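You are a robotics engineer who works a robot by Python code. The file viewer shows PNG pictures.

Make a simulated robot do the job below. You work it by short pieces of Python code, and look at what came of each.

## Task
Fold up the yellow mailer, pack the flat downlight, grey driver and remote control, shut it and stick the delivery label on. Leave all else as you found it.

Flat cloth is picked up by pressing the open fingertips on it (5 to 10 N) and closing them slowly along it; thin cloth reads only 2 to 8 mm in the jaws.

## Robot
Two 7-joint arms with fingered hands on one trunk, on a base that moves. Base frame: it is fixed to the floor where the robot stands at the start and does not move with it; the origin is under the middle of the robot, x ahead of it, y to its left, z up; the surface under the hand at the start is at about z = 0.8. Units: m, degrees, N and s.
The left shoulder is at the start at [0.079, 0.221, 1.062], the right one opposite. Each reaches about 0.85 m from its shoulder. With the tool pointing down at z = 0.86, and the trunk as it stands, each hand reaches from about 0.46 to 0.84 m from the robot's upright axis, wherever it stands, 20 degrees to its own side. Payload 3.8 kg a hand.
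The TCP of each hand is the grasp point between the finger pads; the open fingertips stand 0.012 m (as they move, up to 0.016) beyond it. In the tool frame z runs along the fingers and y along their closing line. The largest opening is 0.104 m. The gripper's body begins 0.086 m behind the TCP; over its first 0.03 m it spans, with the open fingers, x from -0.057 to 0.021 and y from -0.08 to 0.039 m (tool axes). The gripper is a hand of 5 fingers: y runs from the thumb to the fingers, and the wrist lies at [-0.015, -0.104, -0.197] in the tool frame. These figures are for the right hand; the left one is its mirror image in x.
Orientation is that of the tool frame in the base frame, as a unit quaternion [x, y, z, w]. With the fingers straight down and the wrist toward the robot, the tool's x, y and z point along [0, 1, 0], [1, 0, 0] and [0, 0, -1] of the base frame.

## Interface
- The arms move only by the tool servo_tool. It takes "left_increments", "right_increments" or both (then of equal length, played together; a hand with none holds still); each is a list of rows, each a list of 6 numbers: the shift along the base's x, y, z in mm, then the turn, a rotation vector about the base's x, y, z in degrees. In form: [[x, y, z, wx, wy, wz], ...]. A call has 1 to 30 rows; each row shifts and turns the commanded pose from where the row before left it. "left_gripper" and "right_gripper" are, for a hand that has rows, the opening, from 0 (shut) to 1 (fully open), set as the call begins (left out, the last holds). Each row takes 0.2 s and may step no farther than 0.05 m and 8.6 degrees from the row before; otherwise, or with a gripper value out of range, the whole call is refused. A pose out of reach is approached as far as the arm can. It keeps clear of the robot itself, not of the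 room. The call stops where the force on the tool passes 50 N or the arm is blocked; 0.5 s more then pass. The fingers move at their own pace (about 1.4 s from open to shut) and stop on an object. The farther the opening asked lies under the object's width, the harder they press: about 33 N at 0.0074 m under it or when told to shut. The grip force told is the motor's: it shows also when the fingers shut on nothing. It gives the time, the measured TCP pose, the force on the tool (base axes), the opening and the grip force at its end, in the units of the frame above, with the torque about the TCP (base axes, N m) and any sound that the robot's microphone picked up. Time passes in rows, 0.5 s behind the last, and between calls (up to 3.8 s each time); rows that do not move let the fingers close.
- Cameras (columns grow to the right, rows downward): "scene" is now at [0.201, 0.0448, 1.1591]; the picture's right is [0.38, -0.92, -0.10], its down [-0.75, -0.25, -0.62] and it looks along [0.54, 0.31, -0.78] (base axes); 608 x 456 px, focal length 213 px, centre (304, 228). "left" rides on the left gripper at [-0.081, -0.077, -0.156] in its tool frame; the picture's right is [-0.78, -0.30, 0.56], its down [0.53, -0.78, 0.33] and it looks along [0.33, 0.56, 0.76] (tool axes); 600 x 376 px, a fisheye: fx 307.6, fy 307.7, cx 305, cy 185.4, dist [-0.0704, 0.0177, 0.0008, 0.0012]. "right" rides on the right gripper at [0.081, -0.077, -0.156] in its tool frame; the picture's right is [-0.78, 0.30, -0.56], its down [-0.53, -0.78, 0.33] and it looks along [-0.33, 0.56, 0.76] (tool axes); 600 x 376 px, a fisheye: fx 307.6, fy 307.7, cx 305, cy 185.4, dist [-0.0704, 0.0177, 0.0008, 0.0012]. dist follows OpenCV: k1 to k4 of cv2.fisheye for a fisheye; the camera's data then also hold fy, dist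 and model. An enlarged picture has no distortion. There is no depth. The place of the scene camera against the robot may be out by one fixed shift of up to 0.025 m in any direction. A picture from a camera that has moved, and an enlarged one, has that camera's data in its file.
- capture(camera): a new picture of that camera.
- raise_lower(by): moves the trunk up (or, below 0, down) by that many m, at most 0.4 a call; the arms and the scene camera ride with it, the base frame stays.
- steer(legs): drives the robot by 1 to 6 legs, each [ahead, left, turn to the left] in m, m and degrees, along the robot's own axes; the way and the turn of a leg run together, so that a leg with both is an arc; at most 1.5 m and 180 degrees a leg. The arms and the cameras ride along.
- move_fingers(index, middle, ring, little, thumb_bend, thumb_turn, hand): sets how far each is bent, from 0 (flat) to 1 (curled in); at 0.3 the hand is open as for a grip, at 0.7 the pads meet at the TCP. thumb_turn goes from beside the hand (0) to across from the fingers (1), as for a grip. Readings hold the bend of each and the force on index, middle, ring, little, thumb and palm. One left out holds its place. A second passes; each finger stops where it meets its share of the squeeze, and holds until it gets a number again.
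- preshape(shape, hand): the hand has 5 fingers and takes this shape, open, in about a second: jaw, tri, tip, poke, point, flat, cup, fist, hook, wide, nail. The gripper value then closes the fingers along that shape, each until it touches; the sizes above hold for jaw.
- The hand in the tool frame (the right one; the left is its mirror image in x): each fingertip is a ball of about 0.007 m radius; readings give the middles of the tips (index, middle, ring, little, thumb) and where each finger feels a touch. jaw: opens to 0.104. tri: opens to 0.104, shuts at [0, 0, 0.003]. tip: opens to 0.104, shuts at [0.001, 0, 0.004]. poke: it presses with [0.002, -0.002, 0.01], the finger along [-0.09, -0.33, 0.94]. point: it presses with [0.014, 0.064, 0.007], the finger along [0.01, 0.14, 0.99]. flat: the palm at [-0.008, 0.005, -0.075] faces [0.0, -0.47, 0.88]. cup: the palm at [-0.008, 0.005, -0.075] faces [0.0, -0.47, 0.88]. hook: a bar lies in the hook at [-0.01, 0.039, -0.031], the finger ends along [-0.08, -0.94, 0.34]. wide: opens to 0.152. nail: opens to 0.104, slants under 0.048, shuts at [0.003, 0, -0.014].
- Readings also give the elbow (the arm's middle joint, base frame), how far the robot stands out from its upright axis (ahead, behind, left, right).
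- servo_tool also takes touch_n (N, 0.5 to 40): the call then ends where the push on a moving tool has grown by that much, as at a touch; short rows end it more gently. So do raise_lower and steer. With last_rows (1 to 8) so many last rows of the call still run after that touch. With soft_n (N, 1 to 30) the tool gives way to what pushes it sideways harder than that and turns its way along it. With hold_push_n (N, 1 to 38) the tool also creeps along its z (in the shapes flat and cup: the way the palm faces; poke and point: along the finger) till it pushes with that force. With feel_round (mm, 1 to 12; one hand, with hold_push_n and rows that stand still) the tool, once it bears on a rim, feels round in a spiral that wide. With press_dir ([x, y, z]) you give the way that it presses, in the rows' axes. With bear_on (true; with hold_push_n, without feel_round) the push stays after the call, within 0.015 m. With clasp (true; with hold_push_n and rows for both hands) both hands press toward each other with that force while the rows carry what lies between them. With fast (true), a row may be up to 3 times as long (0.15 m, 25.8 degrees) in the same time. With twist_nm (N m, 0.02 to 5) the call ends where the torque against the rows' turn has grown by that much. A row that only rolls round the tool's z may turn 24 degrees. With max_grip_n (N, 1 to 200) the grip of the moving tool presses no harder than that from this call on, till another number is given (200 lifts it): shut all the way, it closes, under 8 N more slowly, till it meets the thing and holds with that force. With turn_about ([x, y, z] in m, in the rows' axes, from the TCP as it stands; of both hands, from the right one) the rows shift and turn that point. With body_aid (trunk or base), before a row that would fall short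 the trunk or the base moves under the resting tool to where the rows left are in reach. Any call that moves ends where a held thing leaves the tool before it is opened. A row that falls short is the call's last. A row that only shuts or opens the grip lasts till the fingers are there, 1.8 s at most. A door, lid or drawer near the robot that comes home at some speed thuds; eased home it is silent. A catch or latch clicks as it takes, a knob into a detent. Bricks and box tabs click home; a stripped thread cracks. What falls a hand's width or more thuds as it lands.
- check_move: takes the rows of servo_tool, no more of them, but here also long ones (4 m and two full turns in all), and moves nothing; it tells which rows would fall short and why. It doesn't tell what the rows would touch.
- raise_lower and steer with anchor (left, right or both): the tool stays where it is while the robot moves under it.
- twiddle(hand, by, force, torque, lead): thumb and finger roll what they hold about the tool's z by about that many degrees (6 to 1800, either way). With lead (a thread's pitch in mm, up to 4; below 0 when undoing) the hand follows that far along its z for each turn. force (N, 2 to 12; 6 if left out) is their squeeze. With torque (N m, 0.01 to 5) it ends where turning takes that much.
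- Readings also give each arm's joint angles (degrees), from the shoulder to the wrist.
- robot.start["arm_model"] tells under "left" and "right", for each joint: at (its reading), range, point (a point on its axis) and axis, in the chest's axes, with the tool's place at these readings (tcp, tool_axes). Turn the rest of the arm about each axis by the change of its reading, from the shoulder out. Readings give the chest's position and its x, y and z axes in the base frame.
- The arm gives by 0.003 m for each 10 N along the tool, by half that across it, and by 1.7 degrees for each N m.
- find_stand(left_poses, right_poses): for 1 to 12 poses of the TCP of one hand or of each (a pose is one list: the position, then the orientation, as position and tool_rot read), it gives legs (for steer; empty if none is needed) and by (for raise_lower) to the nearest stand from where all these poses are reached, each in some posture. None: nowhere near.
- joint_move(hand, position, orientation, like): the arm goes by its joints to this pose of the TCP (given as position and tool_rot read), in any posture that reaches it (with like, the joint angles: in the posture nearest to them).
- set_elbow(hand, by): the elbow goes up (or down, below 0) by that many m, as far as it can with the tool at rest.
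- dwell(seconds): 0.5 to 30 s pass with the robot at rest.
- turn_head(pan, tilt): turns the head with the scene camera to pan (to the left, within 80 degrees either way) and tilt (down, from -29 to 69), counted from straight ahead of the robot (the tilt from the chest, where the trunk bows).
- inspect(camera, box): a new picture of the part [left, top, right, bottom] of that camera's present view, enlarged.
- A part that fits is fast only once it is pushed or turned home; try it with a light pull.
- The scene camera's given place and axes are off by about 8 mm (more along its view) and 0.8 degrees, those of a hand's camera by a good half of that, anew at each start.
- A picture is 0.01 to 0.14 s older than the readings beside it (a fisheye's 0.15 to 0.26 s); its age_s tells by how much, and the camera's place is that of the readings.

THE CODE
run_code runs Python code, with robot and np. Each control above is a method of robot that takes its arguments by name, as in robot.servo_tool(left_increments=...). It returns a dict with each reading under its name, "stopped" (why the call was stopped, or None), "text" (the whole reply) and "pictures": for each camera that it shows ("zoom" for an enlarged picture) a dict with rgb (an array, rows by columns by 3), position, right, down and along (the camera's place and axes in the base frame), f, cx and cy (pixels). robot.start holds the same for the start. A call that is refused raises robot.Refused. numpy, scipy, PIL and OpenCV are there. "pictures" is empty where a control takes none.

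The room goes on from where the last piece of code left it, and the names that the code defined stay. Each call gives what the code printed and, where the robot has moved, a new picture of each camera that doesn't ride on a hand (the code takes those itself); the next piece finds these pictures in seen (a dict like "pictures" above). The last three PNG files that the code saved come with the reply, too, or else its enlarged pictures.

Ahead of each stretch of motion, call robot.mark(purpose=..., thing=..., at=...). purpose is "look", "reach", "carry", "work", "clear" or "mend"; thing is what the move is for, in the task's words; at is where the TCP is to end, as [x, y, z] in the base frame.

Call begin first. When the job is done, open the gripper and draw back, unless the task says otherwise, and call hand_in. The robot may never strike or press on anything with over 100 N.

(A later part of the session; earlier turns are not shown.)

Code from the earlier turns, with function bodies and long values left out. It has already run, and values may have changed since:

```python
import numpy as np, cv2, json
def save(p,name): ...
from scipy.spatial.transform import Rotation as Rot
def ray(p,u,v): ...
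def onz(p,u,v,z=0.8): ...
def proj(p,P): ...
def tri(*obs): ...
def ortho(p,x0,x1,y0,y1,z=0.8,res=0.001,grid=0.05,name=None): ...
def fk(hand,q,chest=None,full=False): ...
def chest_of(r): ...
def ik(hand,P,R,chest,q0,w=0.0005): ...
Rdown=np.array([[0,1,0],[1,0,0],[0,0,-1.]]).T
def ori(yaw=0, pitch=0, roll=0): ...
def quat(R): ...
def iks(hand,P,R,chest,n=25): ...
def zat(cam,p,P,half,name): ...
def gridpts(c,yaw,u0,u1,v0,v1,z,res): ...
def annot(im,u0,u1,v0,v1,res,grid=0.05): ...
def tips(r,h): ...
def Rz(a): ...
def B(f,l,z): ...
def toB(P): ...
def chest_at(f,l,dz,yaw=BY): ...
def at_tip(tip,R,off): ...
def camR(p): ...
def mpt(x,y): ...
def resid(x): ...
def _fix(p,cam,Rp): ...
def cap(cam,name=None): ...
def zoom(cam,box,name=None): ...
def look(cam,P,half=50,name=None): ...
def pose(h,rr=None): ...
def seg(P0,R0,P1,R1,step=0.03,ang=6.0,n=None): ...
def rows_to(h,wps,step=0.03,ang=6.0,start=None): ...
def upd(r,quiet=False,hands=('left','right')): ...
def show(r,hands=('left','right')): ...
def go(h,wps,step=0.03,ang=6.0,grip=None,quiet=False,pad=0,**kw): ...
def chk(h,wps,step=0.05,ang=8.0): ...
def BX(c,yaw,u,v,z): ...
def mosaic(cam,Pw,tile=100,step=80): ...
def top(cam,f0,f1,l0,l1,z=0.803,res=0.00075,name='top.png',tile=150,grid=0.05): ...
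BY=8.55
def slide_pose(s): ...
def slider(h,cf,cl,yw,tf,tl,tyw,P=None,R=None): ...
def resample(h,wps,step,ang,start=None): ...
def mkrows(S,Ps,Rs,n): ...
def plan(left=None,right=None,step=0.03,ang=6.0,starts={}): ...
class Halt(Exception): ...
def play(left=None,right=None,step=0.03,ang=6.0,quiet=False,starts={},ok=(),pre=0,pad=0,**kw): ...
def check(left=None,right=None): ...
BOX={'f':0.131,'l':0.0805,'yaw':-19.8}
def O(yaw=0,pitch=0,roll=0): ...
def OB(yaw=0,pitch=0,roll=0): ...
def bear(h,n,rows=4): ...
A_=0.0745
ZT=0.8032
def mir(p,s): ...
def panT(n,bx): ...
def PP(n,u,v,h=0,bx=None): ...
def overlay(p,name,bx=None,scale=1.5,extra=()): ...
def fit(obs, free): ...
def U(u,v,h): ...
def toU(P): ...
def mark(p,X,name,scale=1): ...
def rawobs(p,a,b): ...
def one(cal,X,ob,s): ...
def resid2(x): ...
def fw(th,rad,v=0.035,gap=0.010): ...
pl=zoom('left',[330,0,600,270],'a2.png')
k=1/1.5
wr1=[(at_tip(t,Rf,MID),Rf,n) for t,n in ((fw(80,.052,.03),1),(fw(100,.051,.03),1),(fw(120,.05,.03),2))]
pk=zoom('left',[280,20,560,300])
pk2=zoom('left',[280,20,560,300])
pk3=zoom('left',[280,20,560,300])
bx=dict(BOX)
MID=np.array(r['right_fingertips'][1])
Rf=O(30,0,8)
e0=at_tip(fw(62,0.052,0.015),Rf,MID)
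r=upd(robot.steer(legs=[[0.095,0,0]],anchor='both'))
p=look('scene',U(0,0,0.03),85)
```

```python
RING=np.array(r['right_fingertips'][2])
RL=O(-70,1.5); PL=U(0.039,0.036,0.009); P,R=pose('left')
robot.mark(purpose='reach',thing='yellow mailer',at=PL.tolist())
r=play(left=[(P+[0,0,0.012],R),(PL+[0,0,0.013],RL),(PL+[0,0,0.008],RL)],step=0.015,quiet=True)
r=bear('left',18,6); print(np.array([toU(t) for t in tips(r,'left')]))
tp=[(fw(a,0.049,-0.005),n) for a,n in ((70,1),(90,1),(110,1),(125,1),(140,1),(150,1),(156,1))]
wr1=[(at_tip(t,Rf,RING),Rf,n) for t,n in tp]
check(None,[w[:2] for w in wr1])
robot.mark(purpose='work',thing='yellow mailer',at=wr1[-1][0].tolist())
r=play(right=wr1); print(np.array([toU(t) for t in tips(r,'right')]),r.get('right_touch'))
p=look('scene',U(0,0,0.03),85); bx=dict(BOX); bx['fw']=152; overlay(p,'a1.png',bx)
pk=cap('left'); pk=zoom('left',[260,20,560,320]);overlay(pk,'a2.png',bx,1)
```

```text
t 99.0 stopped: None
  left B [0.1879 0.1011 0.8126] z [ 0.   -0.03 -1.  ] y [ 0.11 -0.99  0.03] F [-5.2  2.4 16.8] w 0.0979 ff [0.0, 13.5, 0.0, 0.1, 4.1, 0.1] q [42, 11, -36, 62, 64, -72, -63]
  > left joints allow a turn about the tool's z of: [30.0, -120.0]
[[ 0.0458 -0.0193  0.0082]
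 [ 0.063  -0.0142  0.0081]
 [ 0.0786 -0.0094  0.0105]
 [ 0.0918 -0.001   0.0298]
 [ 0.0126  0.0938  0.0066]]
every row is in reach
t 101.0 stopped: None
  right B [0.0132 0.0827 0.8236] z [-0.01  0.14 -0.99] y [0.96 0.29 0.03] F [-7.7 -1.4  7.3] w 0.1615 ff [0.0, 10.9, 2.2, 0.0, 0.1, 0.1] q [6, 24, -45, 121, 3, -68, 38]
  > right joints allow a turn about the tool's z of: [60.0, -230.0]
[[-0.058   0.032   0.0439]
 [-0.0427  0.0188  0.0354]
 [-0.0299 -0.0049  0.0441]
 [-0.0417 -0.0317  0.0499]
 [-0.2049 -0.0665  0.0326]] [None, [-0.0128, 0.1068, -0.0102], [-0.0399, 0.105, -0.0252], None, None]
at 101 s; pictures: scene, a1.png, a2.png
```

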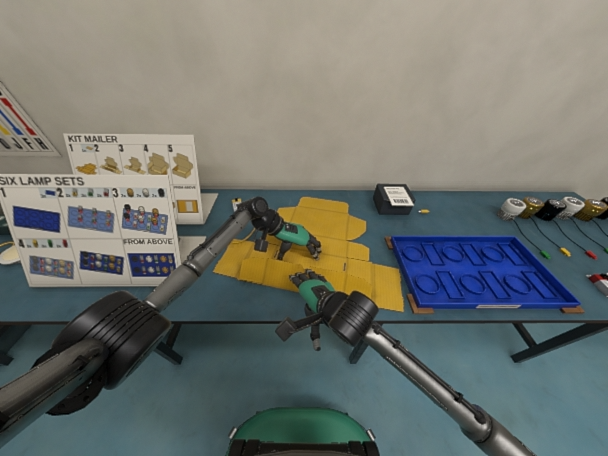

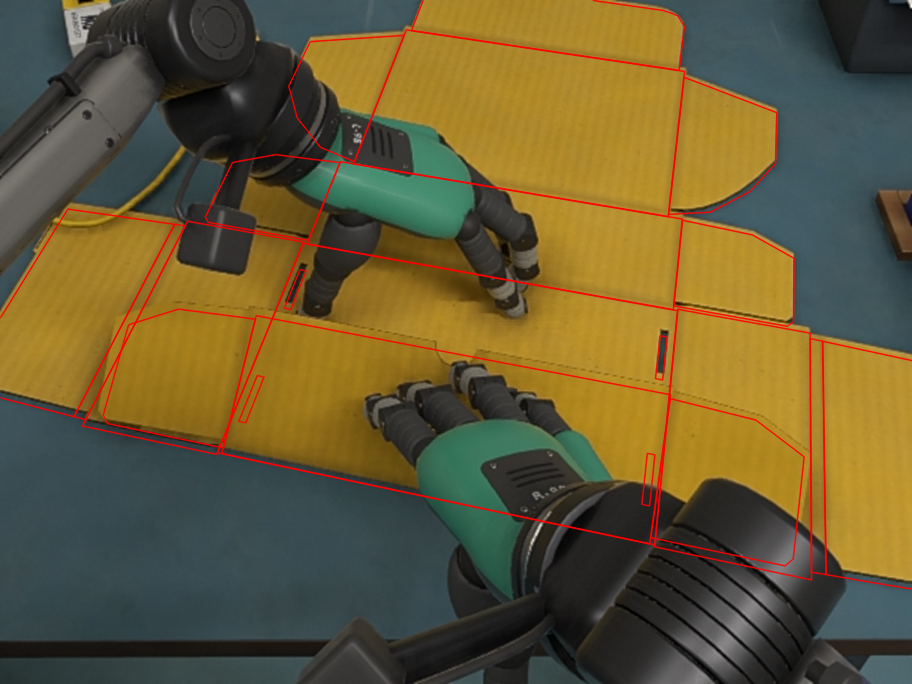

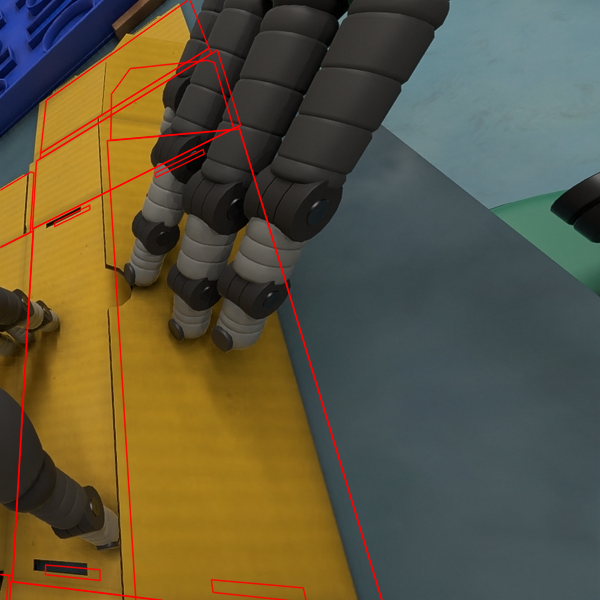

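```python
show(r,('left',)); k=1/1.5
old=dict(BOX)
fit([(p,'base',.039,-.109,662*k,352*k),(p,'base',.039,.109,295*k,283*k),(p,'dfR',.263,-.17,776*k,108*k),(p,'dfL',.263,.17,308*k,38*k),(p,'feR',-.1445,-.157,762*k,415*k),(p,'feL',-.1445,.157,176*k,301*k),(pk,'fw',-.149,.011,107,310),(pk,'fw',-.149,-.011,104,265)],['f','l','yaw','fw'])
robot.mark(purpose='clear',thing='yellow mailer',at=at_tip(U(-0.11,-0.09,0.045),Rf,RING).tolist())
r=play(right=[(at_tip(t,Rf,RING),Rf,n) for t,n in ((fw(120,.05,-.005),1),(fw(85,.05,-.008),1),(U(-0.112,-0.03,0.045),1),(U(-0.115,-0.10,0.04),2))])
p=look('scene',U(0,0,0.03),85); bx=dict(BOX); bx['fw']=85; overlay(p,'a1.png',bx)
pk=cap('left'); pk=zoom('left',[260,20,560,320]);overlay(pk,'a2.png',bx,1)
```

```text
t 101.0 stopped: None
  left B [0.191  0.0992 0.8116] z [ 0.   -0.03 -1.  ] y [ 0.11 -0.99  0.03] F [ 2.2  0.3 17.8] w 0.1039 ff [0.0, 12.0, 0.1, 0.0, 5.4, 0.0] q [43, 11, -36, 62, 63, -71, -63]
  > right joints allow a turn about the tool's z of: [60.0, -230.0]
{'f': 0.1515, 'l': 0.0698, 'yaw': -13.2, 'fw': 141.3} res mm [1.3 1.8 1.  1.7 1.9 1.1 2.2 2.8]
t 102.5 stopped: None
  right B [-0.0809  0.0053  0.8247] z [-0.06  0.13 -0.99] y [ 0.96  0.28 -0.02] F [ 0.4  0.2 -0.5] w 0.1615 ff [0.0, 0.1, 0.1, 0.0, 0.1, 0.1] q [-13, 45, -39, 139, 3, -63, 45]
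  > right joints allow a turn about the tool's z of: [70.0, -290.0]
at 104 s; pictures: scene, a1.png, a2.png
```

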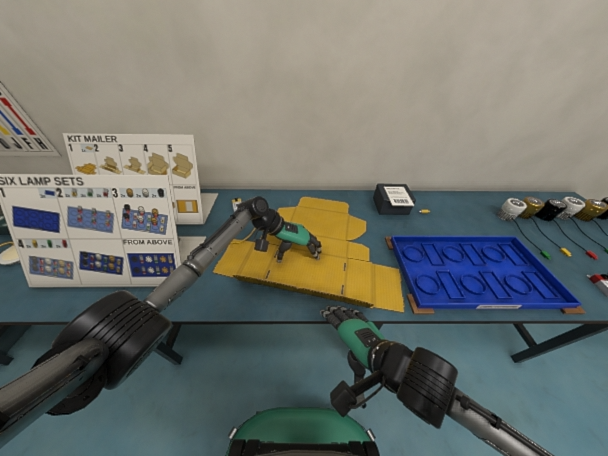

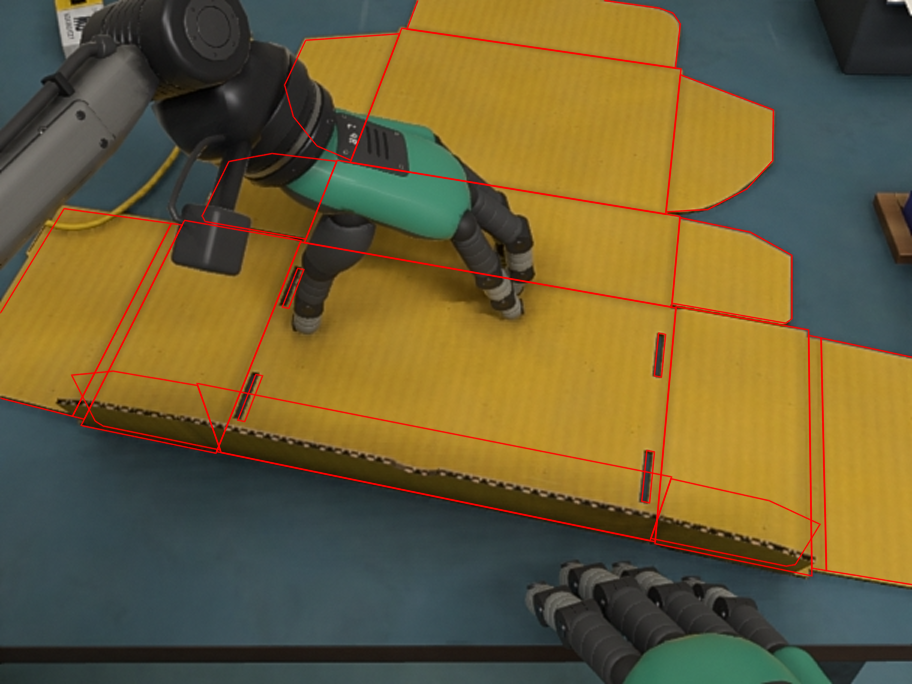

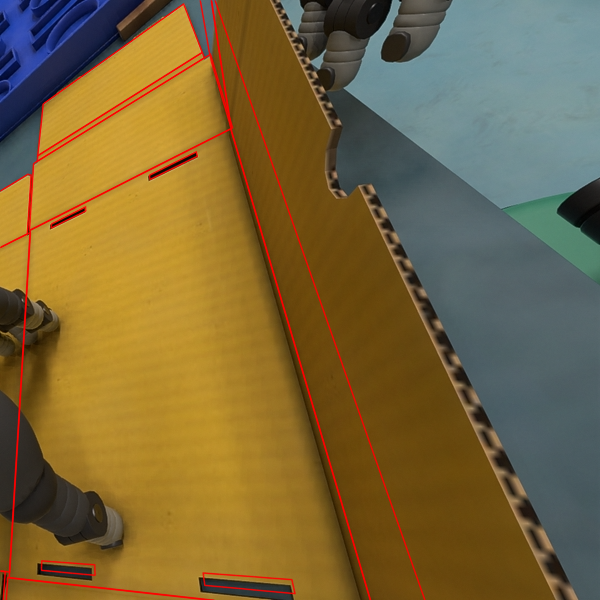

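```python
fit([(pk,'fw',-.149,.011,358,185),(pk,'fw',-.149,-.011,332,128),(p,'feL',-.131,.1825,57*k,401*k),(p,'feR',-.131,-.1825,813*k,560*k)],['fw'])
robot.mark(purpose='reach',thing='yellow mailer',at=pose('right')[0].tolist())
r=upd(robot.preshape(shape='flat',hand='right'),hands=('right',)); print(np.array(r['right_fingertips']),r['right_bend'])
pt=look('scene',B(0.15,-0.23,0.82),70,'a1.png')
pr=cap('right','right.png')
```

```text
{'fw': 70.8} res mm [2.1 1.8 1.2 3.4]
t 104.8 stopped: None
  right B [-0.0807  0.0056  0.8246] z [-0.07  0.13 -0.99] y [ 0.96  0.28 -0.03] F [ 0.6 -0.3  1. ] w 0.0003 ff [0.0, 0.0, 0.0, 0.1, 0.0, 0.0] q [-12, 45, -39, 139, 4, -63, 45]
[[ 0.0119  0.0963 -0.0243]
 [-0.0111  0.1057 -0.0195]
 [-0.0322  0.0982 -0.0245]
 [-0.0551  0.0765 -0.0355]
 [ 0.0527  0.0515 -0.0477]] [0.0, 0.0, 0.0, 0.0, 0.32, 0.02]
at 106 s; pictures: scene, a1.png, right.png
```

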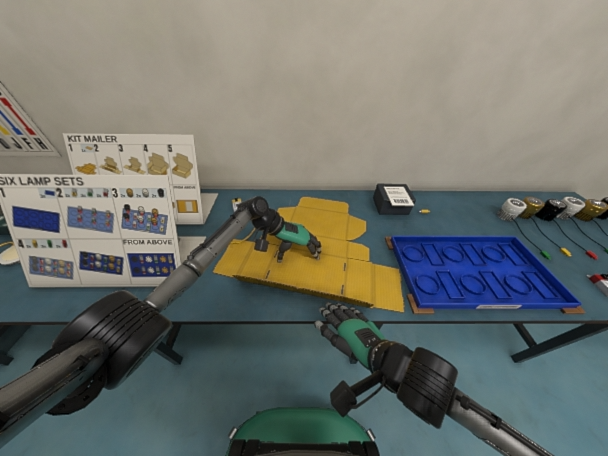

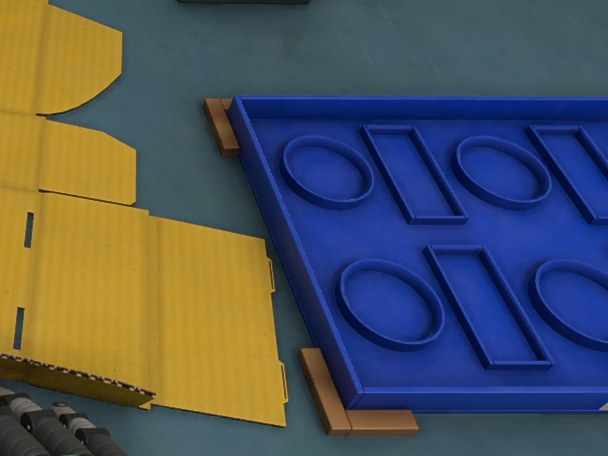

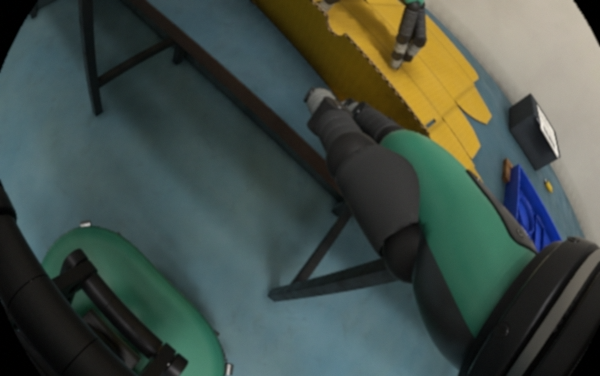

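```python
BOX['fw']=69
FLAT={'right':np.array(r['right_fingertips'])}; FLAT['left']=FLAT['right']*[-1,1,1]
MID=FLAT['right'][1]
def earpt(n,phi,rad=0.046,s=0.04,gap=0.010,**kw):
    bx=dict(BOX); bx[n]=phi; bx.update(kw); su=-1 if n[0]=='f' else 1; sv=1 if n[2]=='L' else -1
    return PP(n,su*(A_+s),sv*(0.113+rad),-gap,bx)
wr=[]
for phi,n in ((-12,2),(10,1),(30,1),(50,2),(70,2),(90,2),(108,2)):
    R_=O(32+max(phi,0)*0.5,0,0); t=earpt('feR',phi); wr.append((at_tip(t,R_,MID),R_,n))
    print(phi,np.array([toU(wr[-1][0]+R_@x) for x in FLAT['right']]).round(3).tolist())
wr.append((at_tip(U(0.0,-0.17,0.06),O(86),MID),O(86),2))
check(None,[w[:2] for w in wr])
```

```text
-12 [[-0.127, -0.141, 0.035], [-0.107, -0.156, 0.03], [-0.102, -0.178, 0.035], [-0.108, -0.209, 0.046], [-0.187, -0.131, 0.059]]
10 [[-0.112, -0.147, 0.041], [-0.091, -0.16, 0.037], [-0.084, -0.181, 0.042], [-0.087, -0.213, 0.053], [-0.172, -0.142, 0.065]]
30 [[-0.099, -0.149, 0.047], [-0.075, -0.158, 0.042], [-0.065, -0.178, 0.047], [-0.063, -0.209, 0.058], [-0.159, -0.154, 0.071]]
50 [[-0.086, -0.146, 0.052], [-0.062, -0.15, 0.048], [-0.048, -0.168, 0.053], [-0.041, -0.199, 0.064], [-0.145, -0.161, 0.076]]
70 [[-0.077, -0.138, 0.056], [-0.052, -0.138, 0.052], [-0.035, -0.153, 0.057], [-0.023, -0.182, 0.068], [-0.132, -0.163, 0.08]]
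90 [[-0.07, -0.127, 0.059], [-0.046, -0.123, 0.054], [-0.027, -0.135, 0.059], [-0.01, -0.161, 0.07], [-0.12, -0.161, 0.082]]
108 [[-0.069, -0.116, 0.059], [-0.045, -0.108, 0.054], [-0.025, -0.117, 0.059], [-0.003, -0.14, 0.07], [-0.113, -0.158, 0.082]]
every row is in reach
at 108 s; pictures: scene
```

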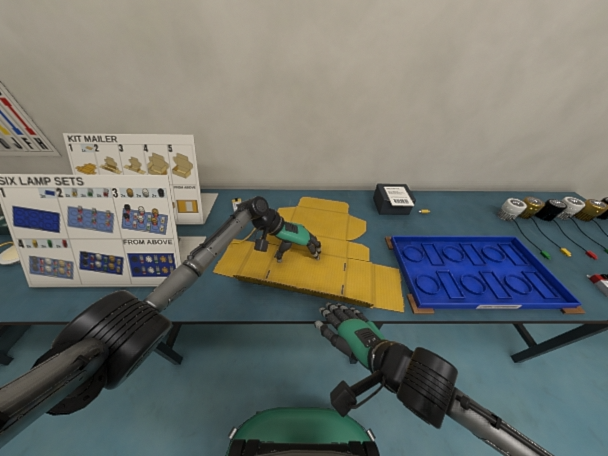

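```python
robot.mark(purpose='work',thing='yellow mailer',at=wr[-2][0].tolist())
r=play(right=wr)
p=look('scene',U(0,0,0.03),85); bx=dict(BOX); bx['feR']=68; overlay(p,'a1.png',bx)
pk=cap('left'); pk=zoom('left',[260,0,460,200]);overlay(pk,'a2.png',bx,1)
```

```text
Traceback (most recent call last):
  File "code56", line 3, in <module>
    r=play(right=wr)
  File "code33", line 23, in play
    r=upd(robot.servo_tool(**{k:v[i:i+30] for k,v in rows.items()},**kw),quiet or i+30<n,hs)
          ~~~~~~~~~~~~~~~~^^^^^^^^^^^^^^^^^^^^^^^^^^^^^^^^^^^^^^^^^^^^^^
Refused: row 4 steps farther than a row can; nothing moved
at 108 s; pictures: scene
```

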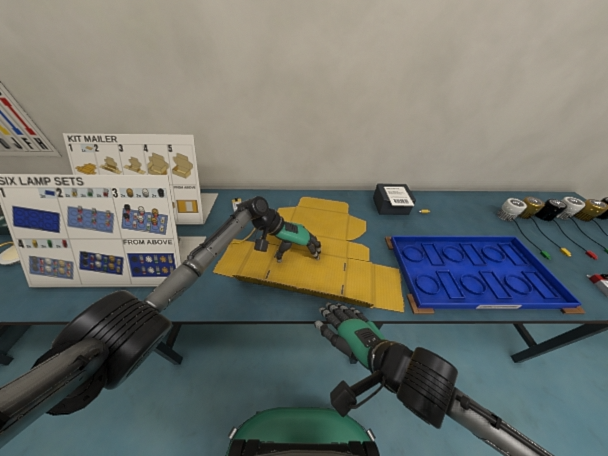

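```python
def resample(h,wps,step,ang,start=None):
    P,R=start or pose(h); Ps=[P]; Rs=[R]; S=[0.]
    for w in wps:
        P1=np.array(w[0],float); R1=Rs[-1] if w[1] is None else w[1]
        d=np.linalg.norm(P1-Ps[-1]); a=np.degrees(Rot.from_matrix(R1@Rs[-1].T).magnitude())
        c=max(w[2],d/0.049,a/8.4) if len(w)>2 else max(d/step,a/ang,1e-3)
        Ps.append(P1); Rs.append(R1); S.append(S[-1]+c)
    return np.array(S),np.array(Ps),Rs
r=play(right=wr)
p=look('scene',U(0,0,0.03),85); bx=dict(BOX); bx['feR']=68; overlay(p,'a1.png',bx)
pk=cap('left'); pk=zoom('left',[260,0,460,200]);overlay(pk,'a2.png',bx,1)
```

```text
t 113.6 stopped: None
  right B [ 0.0689 -0.1964  0.8448] z [ 0.  0. -1.] y [0.3  0.95 0.  ] F [0.5 0.  0.5] w 0.0003 ff [0.1, 0.0, 0.0, 0.0, 0.1, 0.0] q [21, 64, -34, 99, 96, -60, -63]
  > right joints allow a turn about the tool's z of: [150.0, -140.0]
at 115 s; pictures: scene, a1.png, a2.png
```

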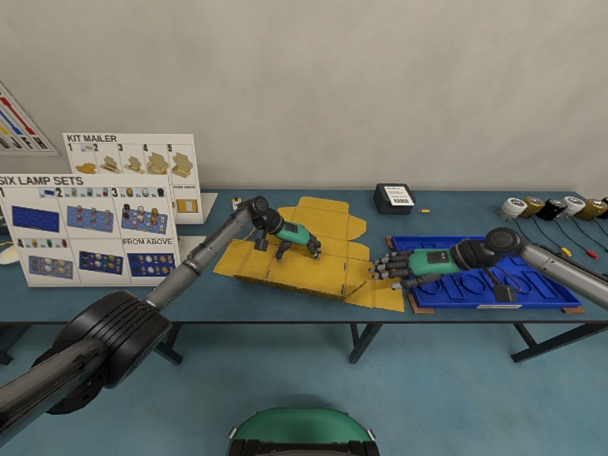

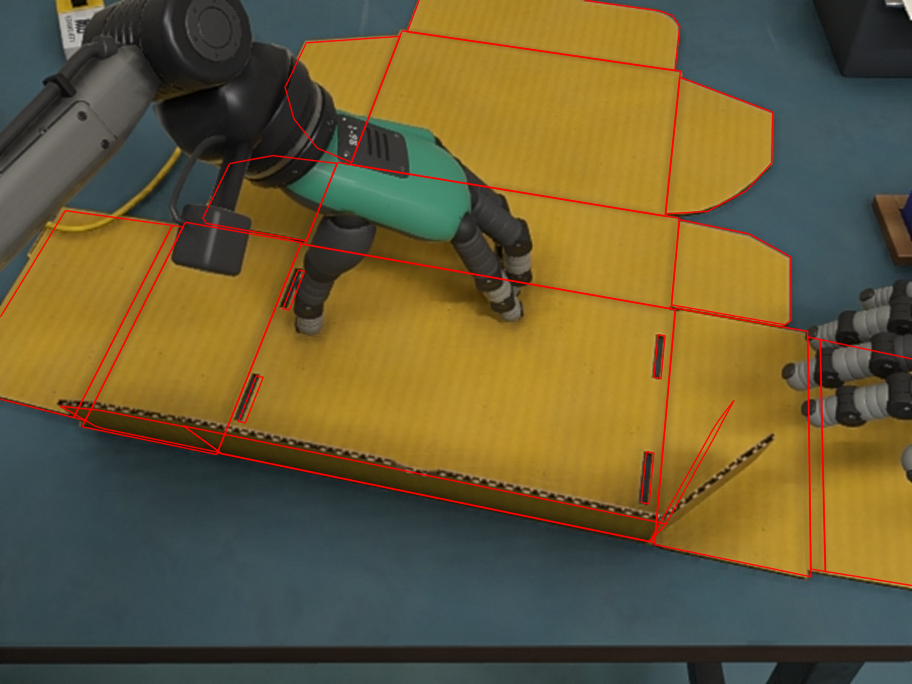

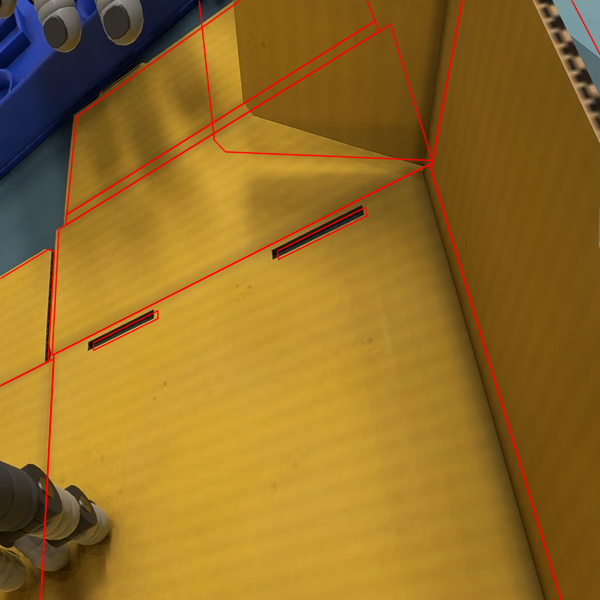

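```python
fit([(p,'feR',-.131,-.1825,772*k,435*k),(pk,'feR',-.0775,-.179,254,115),(pk,'feR',-.0815,-.1825,243,103),(p,'feL',-.131,.1825,59*k,402*k),(p,'fw',-.149,-.113,660*k,517*k)],['fw','feR'])
pc=cap('left'); pc=zoom('left',[330,0,480,150],'a2.png')
```

```text
{'fw': 70.4, 'feR': 48.8} res mm [2.1 0.8 1.4 0.7 2.4]
at 117 s; pictures: a2.png
```

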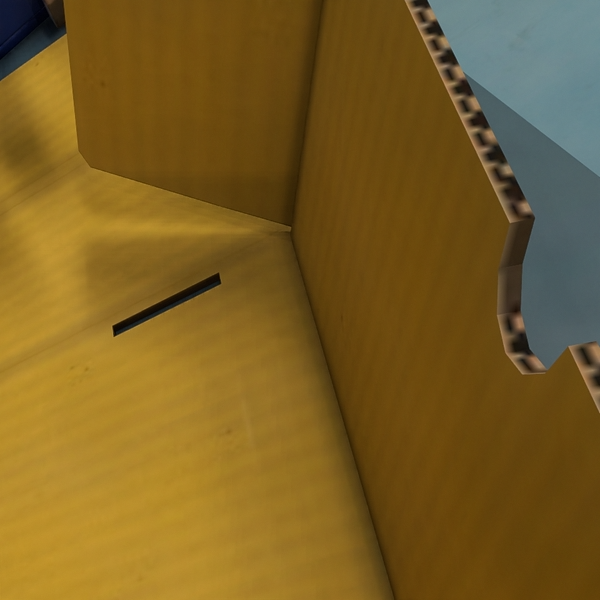

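```python
def wallpose(bx,ang,rad=0.042,v=0.045):
    b=dict(bx); b['fw']=ang; R_,t_=panT('fw',b)
    return t_+R_@np.array([-A_-rad,v,-0.0015]), R_@Rot.from_euler('y',-90,degrees=True).as_matrix()@Rdown
Pp,Rp=wallpose(BOX,70.4); print(toU(Pp),(Rz(BY+BOX['yaw']).T@Rp).round(2))
P,R=pose('left')
wl=[(P+[0,0,0.03],R),(U(-0.03,0.04,0.095),O(-35,8)),(Pp-Rp[:,2]*0.055,Rp),(Pp,Rp)]
b1=dict(BOX,f=0.07,l=0.076,yaw=-11); b2=dict(BOX,f=0.04,l=0.078,yaw=-3)
Rw=ori(BY-3+90); tw=B(0.04,0.078,ZT)+Rz(BY-3)@np.array([0.16,-0.212,0.03])
wr=[(at_tip(tw,Rw,MID),Rw)]
check(wl,wr); check(wl+[wallpose(b1,80),wallpose(b2,82)],wr+wr)
```

```text
[-0.09    0.045   0.0391] [[ 0.    0.94  0.34]
 [ 1.    0.    0.  ]
 [ 0.    0.34 -0.94]]
every row is in reach
every row is in reach
at 119 s; pictures: scene
```

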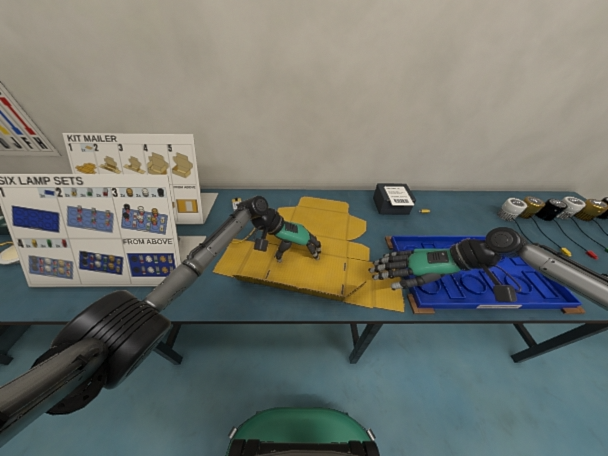

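```python
robot.mark(purpose='reach',thing='yellow mailer',at=Pp.tolist())
wl=[(P+[0,0,0.04],R),(U(-0.025,0.04,0.108),O(-35,8)),(Pp-Rp[:,2]*0.06,Rp)]
r=play(left=wl,right=wr,step=0.03,ang=7)
r=play(left=[(Pp,Rp)],step=0.015,left_gripper=0.4)
p=look('scene',U(0,0,0.03),85); overlay(p,'a1.png',extra=tips(r,'left'))
pk=cap('left'); overlay(pk,'a2.png',extra=tips(r,'left'))
```

```text
t 122.5 stopped: None
  left B [0.0527 0.1422 0.8876] z [ 0.31 -0.09 -0.95] y [ 0.92 -0.21  0.32] F [ 0.5 -0.1  0.1] w 0.104 ff [0.1, 0.0, 0.1, 0.0, 0.0, 0.1] q [-13, 16, -28, 133, -15, -59, 25]
  right B [ 0.1748 -0.2475  0.8116] z [-0.   -0.01 -1.  ] y [ 0.06  1.   -0.01] F [-0.1 -0.2  0.3] w 0.0003 ff [0.0, 0.1, 0.1, 0.0, 0.0, 0.0] q [49, 39, -40, 48, 91, -82, -96]
  > left joints allow a turn about the tool's z of: [300.0, -20.0]
  > right joints allow a turn about the tool's z of: [240.0, -20.0]
t 123.8 stopped: None
  left B [0.0743 0.1336 0.8422] z [ 0.32 -0.08 -0.95] y [ 0.92 -0.22  0.33] F [-0.4  1.2 -0.4] w 0.0425 ff [0.0, 0.0, 0.0, 0.0, 0.1, 0.1] q [-11, 14, -29, 123, -17, -51, 27]
  > left joints allow a turn about the tool's z of: [290.0, -20.0]
at 124 s; pictures: scene, a1.png, a2.png
```

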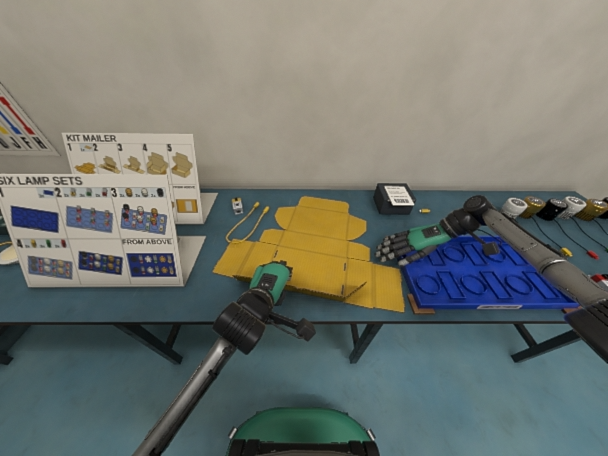

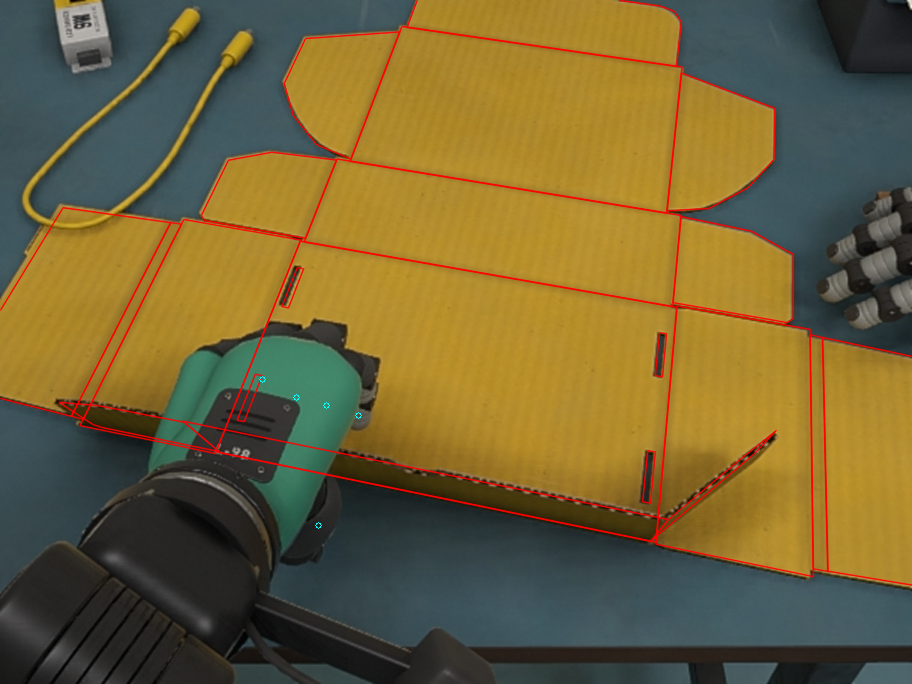

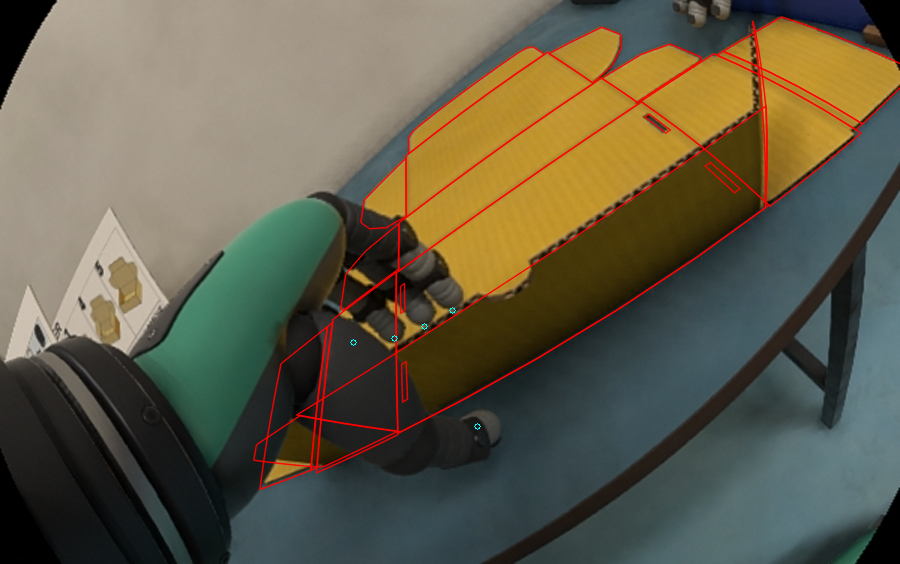

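```python
r=upd(robot.servo_tool(left_increments=[[0.]*6],left_gripper=0.0,max_grip_n=25),hands=('left',)); print(r.get('left_touch'),r['left_fingertips'])
b1=dict(BOX,f=0.075,l=0.074,yaw=-11); b2=dict(BOX,f=0.04,l=0.078,yaw=-3)
robot.mark(purpose='carry',thing='yellow mailer',at=wallpose(b2,80)[0].tolist())
r=play(left=[wallpose(b1,77),wallpose(b2,80)],step=0.015,ang=2.5)
BOX.update(b2); BOX['fw']=80
p=look('scene',U(0.08,0,0.03),110); overlay(p,'a1.png',extra=tips(r,'left'))
pk=cap('left'); overlay(pk,'a2.png',extra=tips(r,'left'))
```

```text
t 126.1 stopped: None
  left B [0.0742 0.1333 0.8427] z [ 0.32 -0.08 -0.94] y [ 0.92 -0.22  0.33] F [ 0.  -0.6  1. ] w 0.0002 ff [15.9, 4.2, 5.3, 0.3, 24.7, 0.0] q [-11, 14, -29, 123, -17, -50, 27]
  > left joints allow a turn about the tool's z of: [290.0, -20.0]
[[-0.0072, -0.0024, 0.0045], [0.0113, -0.0021, 0.0038], [0.0277, -0.003, 0.0022], None, [0.0001, -0.0057, 0.0015]] [[-0.007, 0.001, 0.0035], [0.0117, 0.0031, 0.0029], [0.0275, 0.0018, 0.0009], [0.0424, 0.0006, -0.0121], [-0.0002, -0.0092, 0.0023]]
t 128.4 stopped: None
  left B [-0.043   0.126   0.8459] z [ 0.18 -0.01 -0.98] y [ 0.98 -0.05  0.18] F [-0.1  0.7  0.4] w 0.0002 ff [17.7, 3.7, 4.1, 0.0, 25.1, 0.0] q [-26, 13, -39, 134, -38, -66, 39]
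  > left joints allow a turn about the tool's z of: [320.0, 0.0]
at 129 s; pictures: scene, a1.png, a2.png
```

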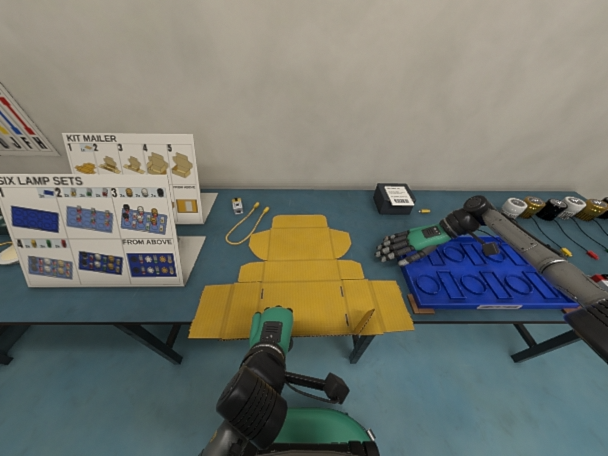

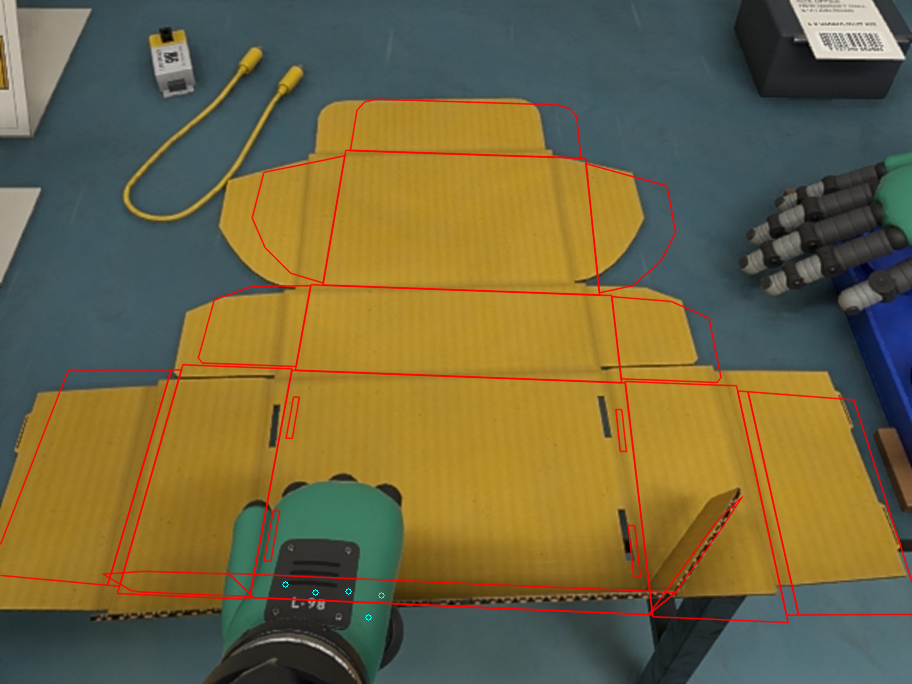

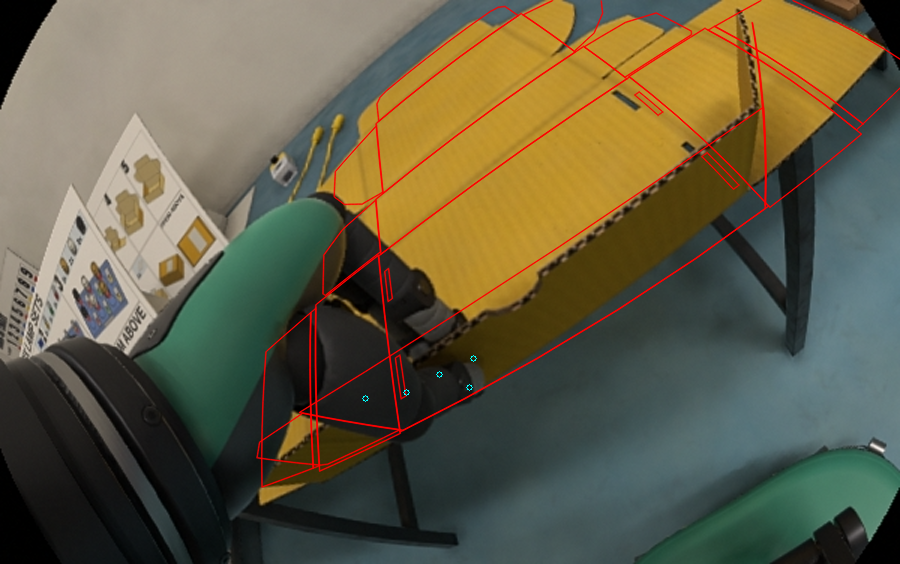

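```python
fit([(p,'base',.039,-.109,604.5*k,417*k),(p,'base',-.039,-.109,625*k,535*k),(p,'base',.039,.109,274.5*k,426*k),(p,'dfR',.263,-.17,634*k,173*k),(p,'dfL',.263,.17,227*k,181*k),(p,'iwR',-.068,-.27,907*k,577*k),(p,'iwL',.068,.27,38*k,393*k),(p,'feL',-.131,.1825,91*k,617*k),(p,'feR',-.131,-.1825,739*k,489*k)],['f','l','yaw','fw','feR'])
Pp,Rp=pose('left'); print(toU(Pp), toB(PP('base',-A_,0.045)),[toB(t) for t in tips(r,'right')])
top('scene',-0.06,0.52,-0.25,0.45,z=0.8015,tile=200,res=0.001);
```

```text
{'f': 0.0405, 'l': 0.0848, 'yaw': 1.2, 'fw': 72.1, 'feR': 46.7} res mm [0.6 0.4 0.7 1.5 1.7 1.2 1.8 0.2 0.5]
[-0.0826  0.0429  0.0427] [-0.0349  0.1282  0.8032] [array([ 0.1675, -0.1511,  0.8351]), array([ 0.1901, -0.143 ,  0.83  ]), array([ 0.2123, -0.1518,  0.8344]), array([ 0.2335, -0.174 ,  0.8462]), array([ 0.1376, -0.1899,  0.8579])]
at 129 s; pictures: top.png
```

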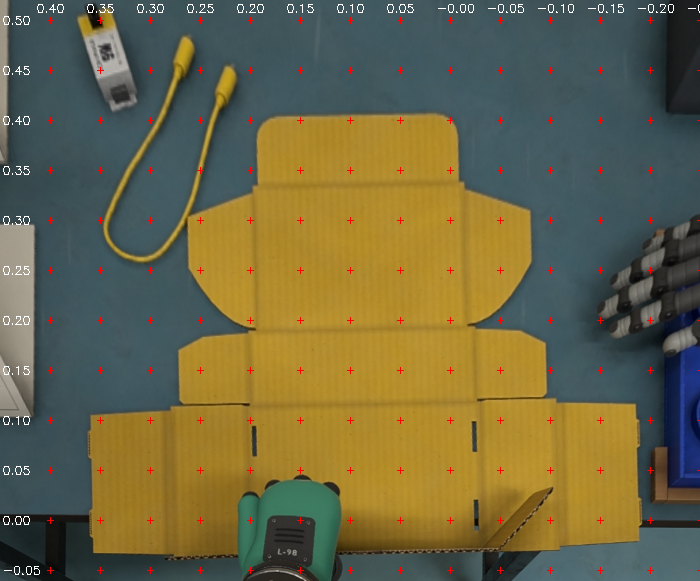

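```python
tgt=Pp+Rz(BY)@np.array([0.0,0,-0.0135])
check([(tgt,Rp)])
robot.mark(purpose='work',thing='yellow mailer',at=tgt.tolist())
r=play(left=[(tgt,Rp,4)])
p=look('scene',U(0.08,0,0.03),110,'a1.png')
pr=cap('right','right.png')
```

```text
every row is in reach
t 129.7 stopped: None
  left B [-0.042   0.1265  0.8333] z [ 0.18 -0.   -0.98] y [ 0.98 -0.05  0.18] F [-1.   1.3  4.2] w 0.0002 ff [18.8, 3.6, 3.8, 0.1, 25.5, 0.1] q [-26, 13, -39, 132, -39, -64, 40]
  > left joints allow a turn about the tool's z of: [320.0, 0.0]
at 130 s; pictures: scene, a1.png, right.png
```

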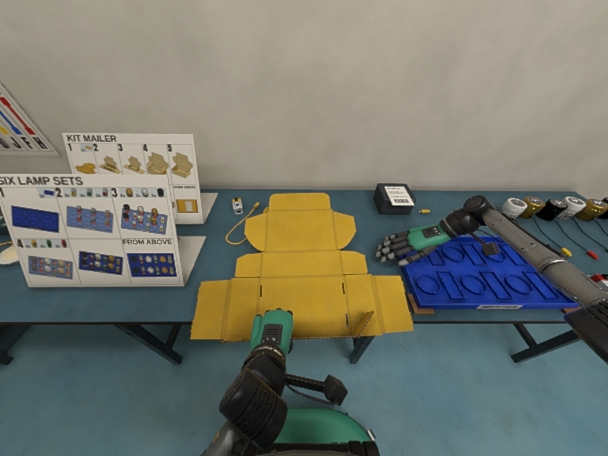

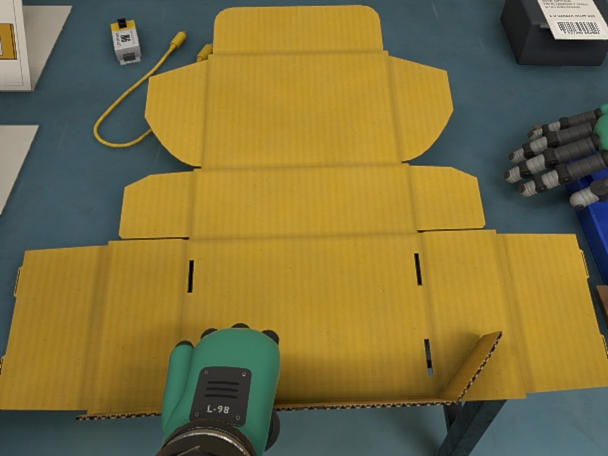

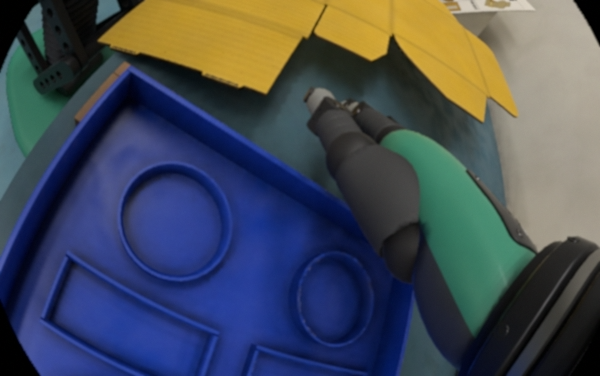

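```python
BOX.update(tv=-18,dz=0.012)
fit([(p,'base',.039,-.109,418.5,269),(p,'base',-.039,-.109,428,357),(p,'base',.039,.109,190.5,276),(p,'dfR',.263,-.17,447,70),(p,'dfL',.263,.17,149,76),(p,'beR',.131,-.1825,476,177),(p,'beL',.131,.1825,125,187),(p,'lid',.2927,-.104,388,51),(p,'lid',.2927,.104,209,54),(p,'swL',.0755,.192,108,241),(p,'swR',.0755,-.192,496,230),(p,'iwR',.068,-.27,575,235),
(pr,'iwR',.068,-.27,266,94),(pr,'iwR',-.068,-.27,98,40),(pr,'beR',.0815,-.1825,313,32),(pr,'beR',.131,-.1825,369,60),(pr,'dfR',.263,-.17,483,121),(pr,'dfR',.212,-.17,428,84)],['f','l','yaw','tv','tu','dz','bw','lid','swR','swL'])
for n,u,v in [('bw',A_,-.113),('bw',.148,-.113),('beR',.131,-.1825),('dfR',.212,-.17),('swR',.0755,-.192),('iwR',.068,-.27),('lid',.2927,0)]: print(n,toB(PP(n,u,v)))
overlay(p,'a1.png'); overlay(pr,'a2.png')
```

```text
{'f': 0.036, 'l': 0.0853, 'yaw': 1.2, 'tv': -18.2, 'tu': 0.2, 'dz': 0.0174, 'bw': -9.7, 'lid': 10.3, 'swR': -1.2, 'swL': -5.7} res mm [ 0.6  0.2  1.3  2.7  1.1  3.4  1.3  1.1  0.9  0.1  0.4  1.   4.7  3.3  2.2  2.6  2.3 17.4]
bw [ 0.1093 -0.0261  0.8434]
bw [ 0.182  -0.0245  0.8541]
beR [ 0.1668 -0.0944  0.8514]
dfR [ 0.2439 -0.0802  0.8745]
swR [ 0.1126 -0.1051  0.8418]
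iwR [ 0.1077 -0.1832  0.8375]
lid [0.3165 0.0913 0.901 ]
at 130 s; pictures: a1.png, a2.png
```

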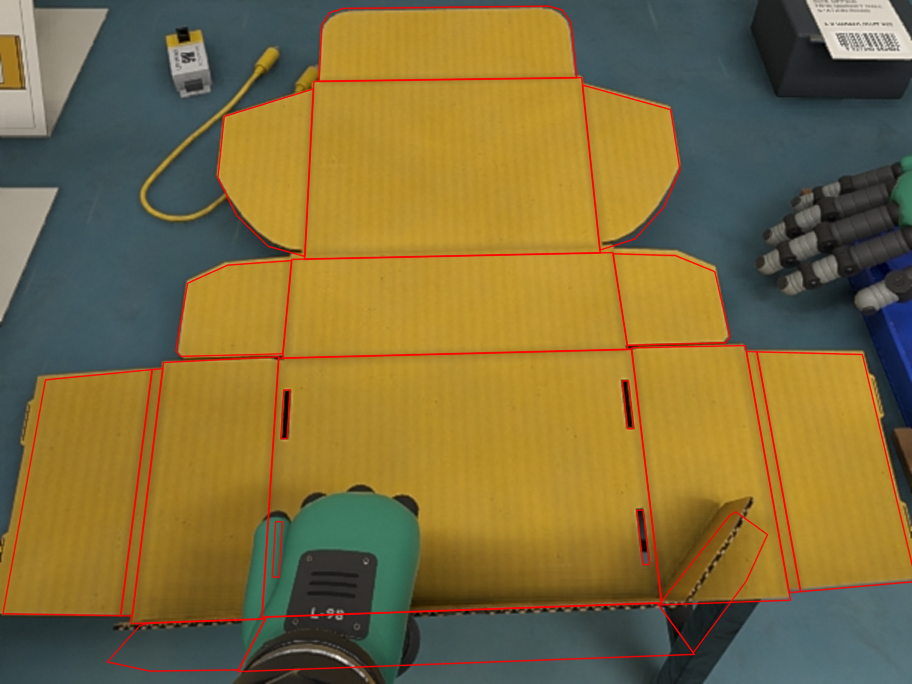

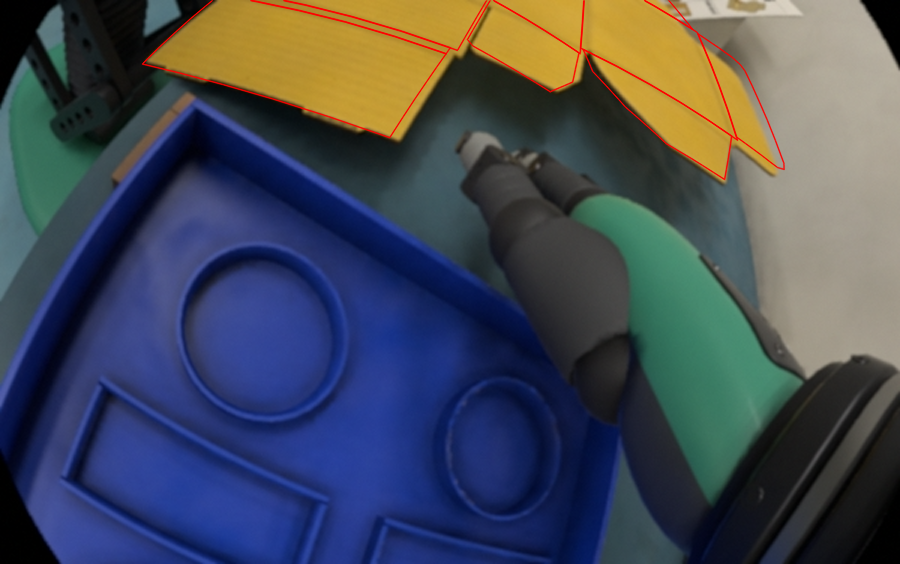

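```python
BOX.update(f=0.038,tv=0,tu=0,dz=0,bw=0,lid=0,swR=0,swL=0,fw=70)
Rb=O(92,4,0); IDX=FLAT['right'][0]
t1=B(0.166,-0.12,0.816); t2=B(0.166,-0.06,0.8145); t3=B(0.166,0.0,0.8145)
wr=[(at_tip(t,Rb,IDX),Rb) for t in (t1,t2,t3)]
for w in wr: print(np.array([toB(w[0]+Rb@x) for x in FLAT['right']]).round(3).tolist())
check(None,wr)
robot.mark(purpose='reach',thing='yellow mailer',at=wr[-1][0].tolist())
r=play(right=wr,step=0.018); print(r.get('right_touch'))
p=look('scene',U(0.08,0,0.03),110,'a1.png'); pr=cap('right','right.png')
```

```text
[[0.166, -0.12, 0.816], [0.188, -0.109, 0.812], [0.21, -0.116, 0.816], [0.234, -0.137, 0.826], [0.128, -0.169, 0.836]]
[[0.166, -0.06, 0.814], [0.188, -0.049, 0.81], [0.21, -0.056, 0.815], [0.234, -0.077, 0.824], [0.128, -0.109, 0.835]]
[[0.166, -0.0, 0.814], [0.188, 0.011, 0.81], [0.21, 0.004, 0.815], [0.234, -0.017, 0.824], [0.128, -0.049, 0.835]]
every row is in reach
t 133.0 stopped: None
  right B [ 0.1828 -0.0928  0.7854] z [-0.    0.07 -1.  ] y [-0.05  1.    0.07] F [ 0.2 -1.  -0.6] w 0.0003 ff [0.0, 0.0, 0.0, 0.0, 0.0, 1.0] q [48, 26, -45, 50, 89, -77, -92]
  > right joints allow a turn about the tool's z of: [220.0, -20.0]
None
at 133 s; pictures: scene, a1.png, right.png
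```

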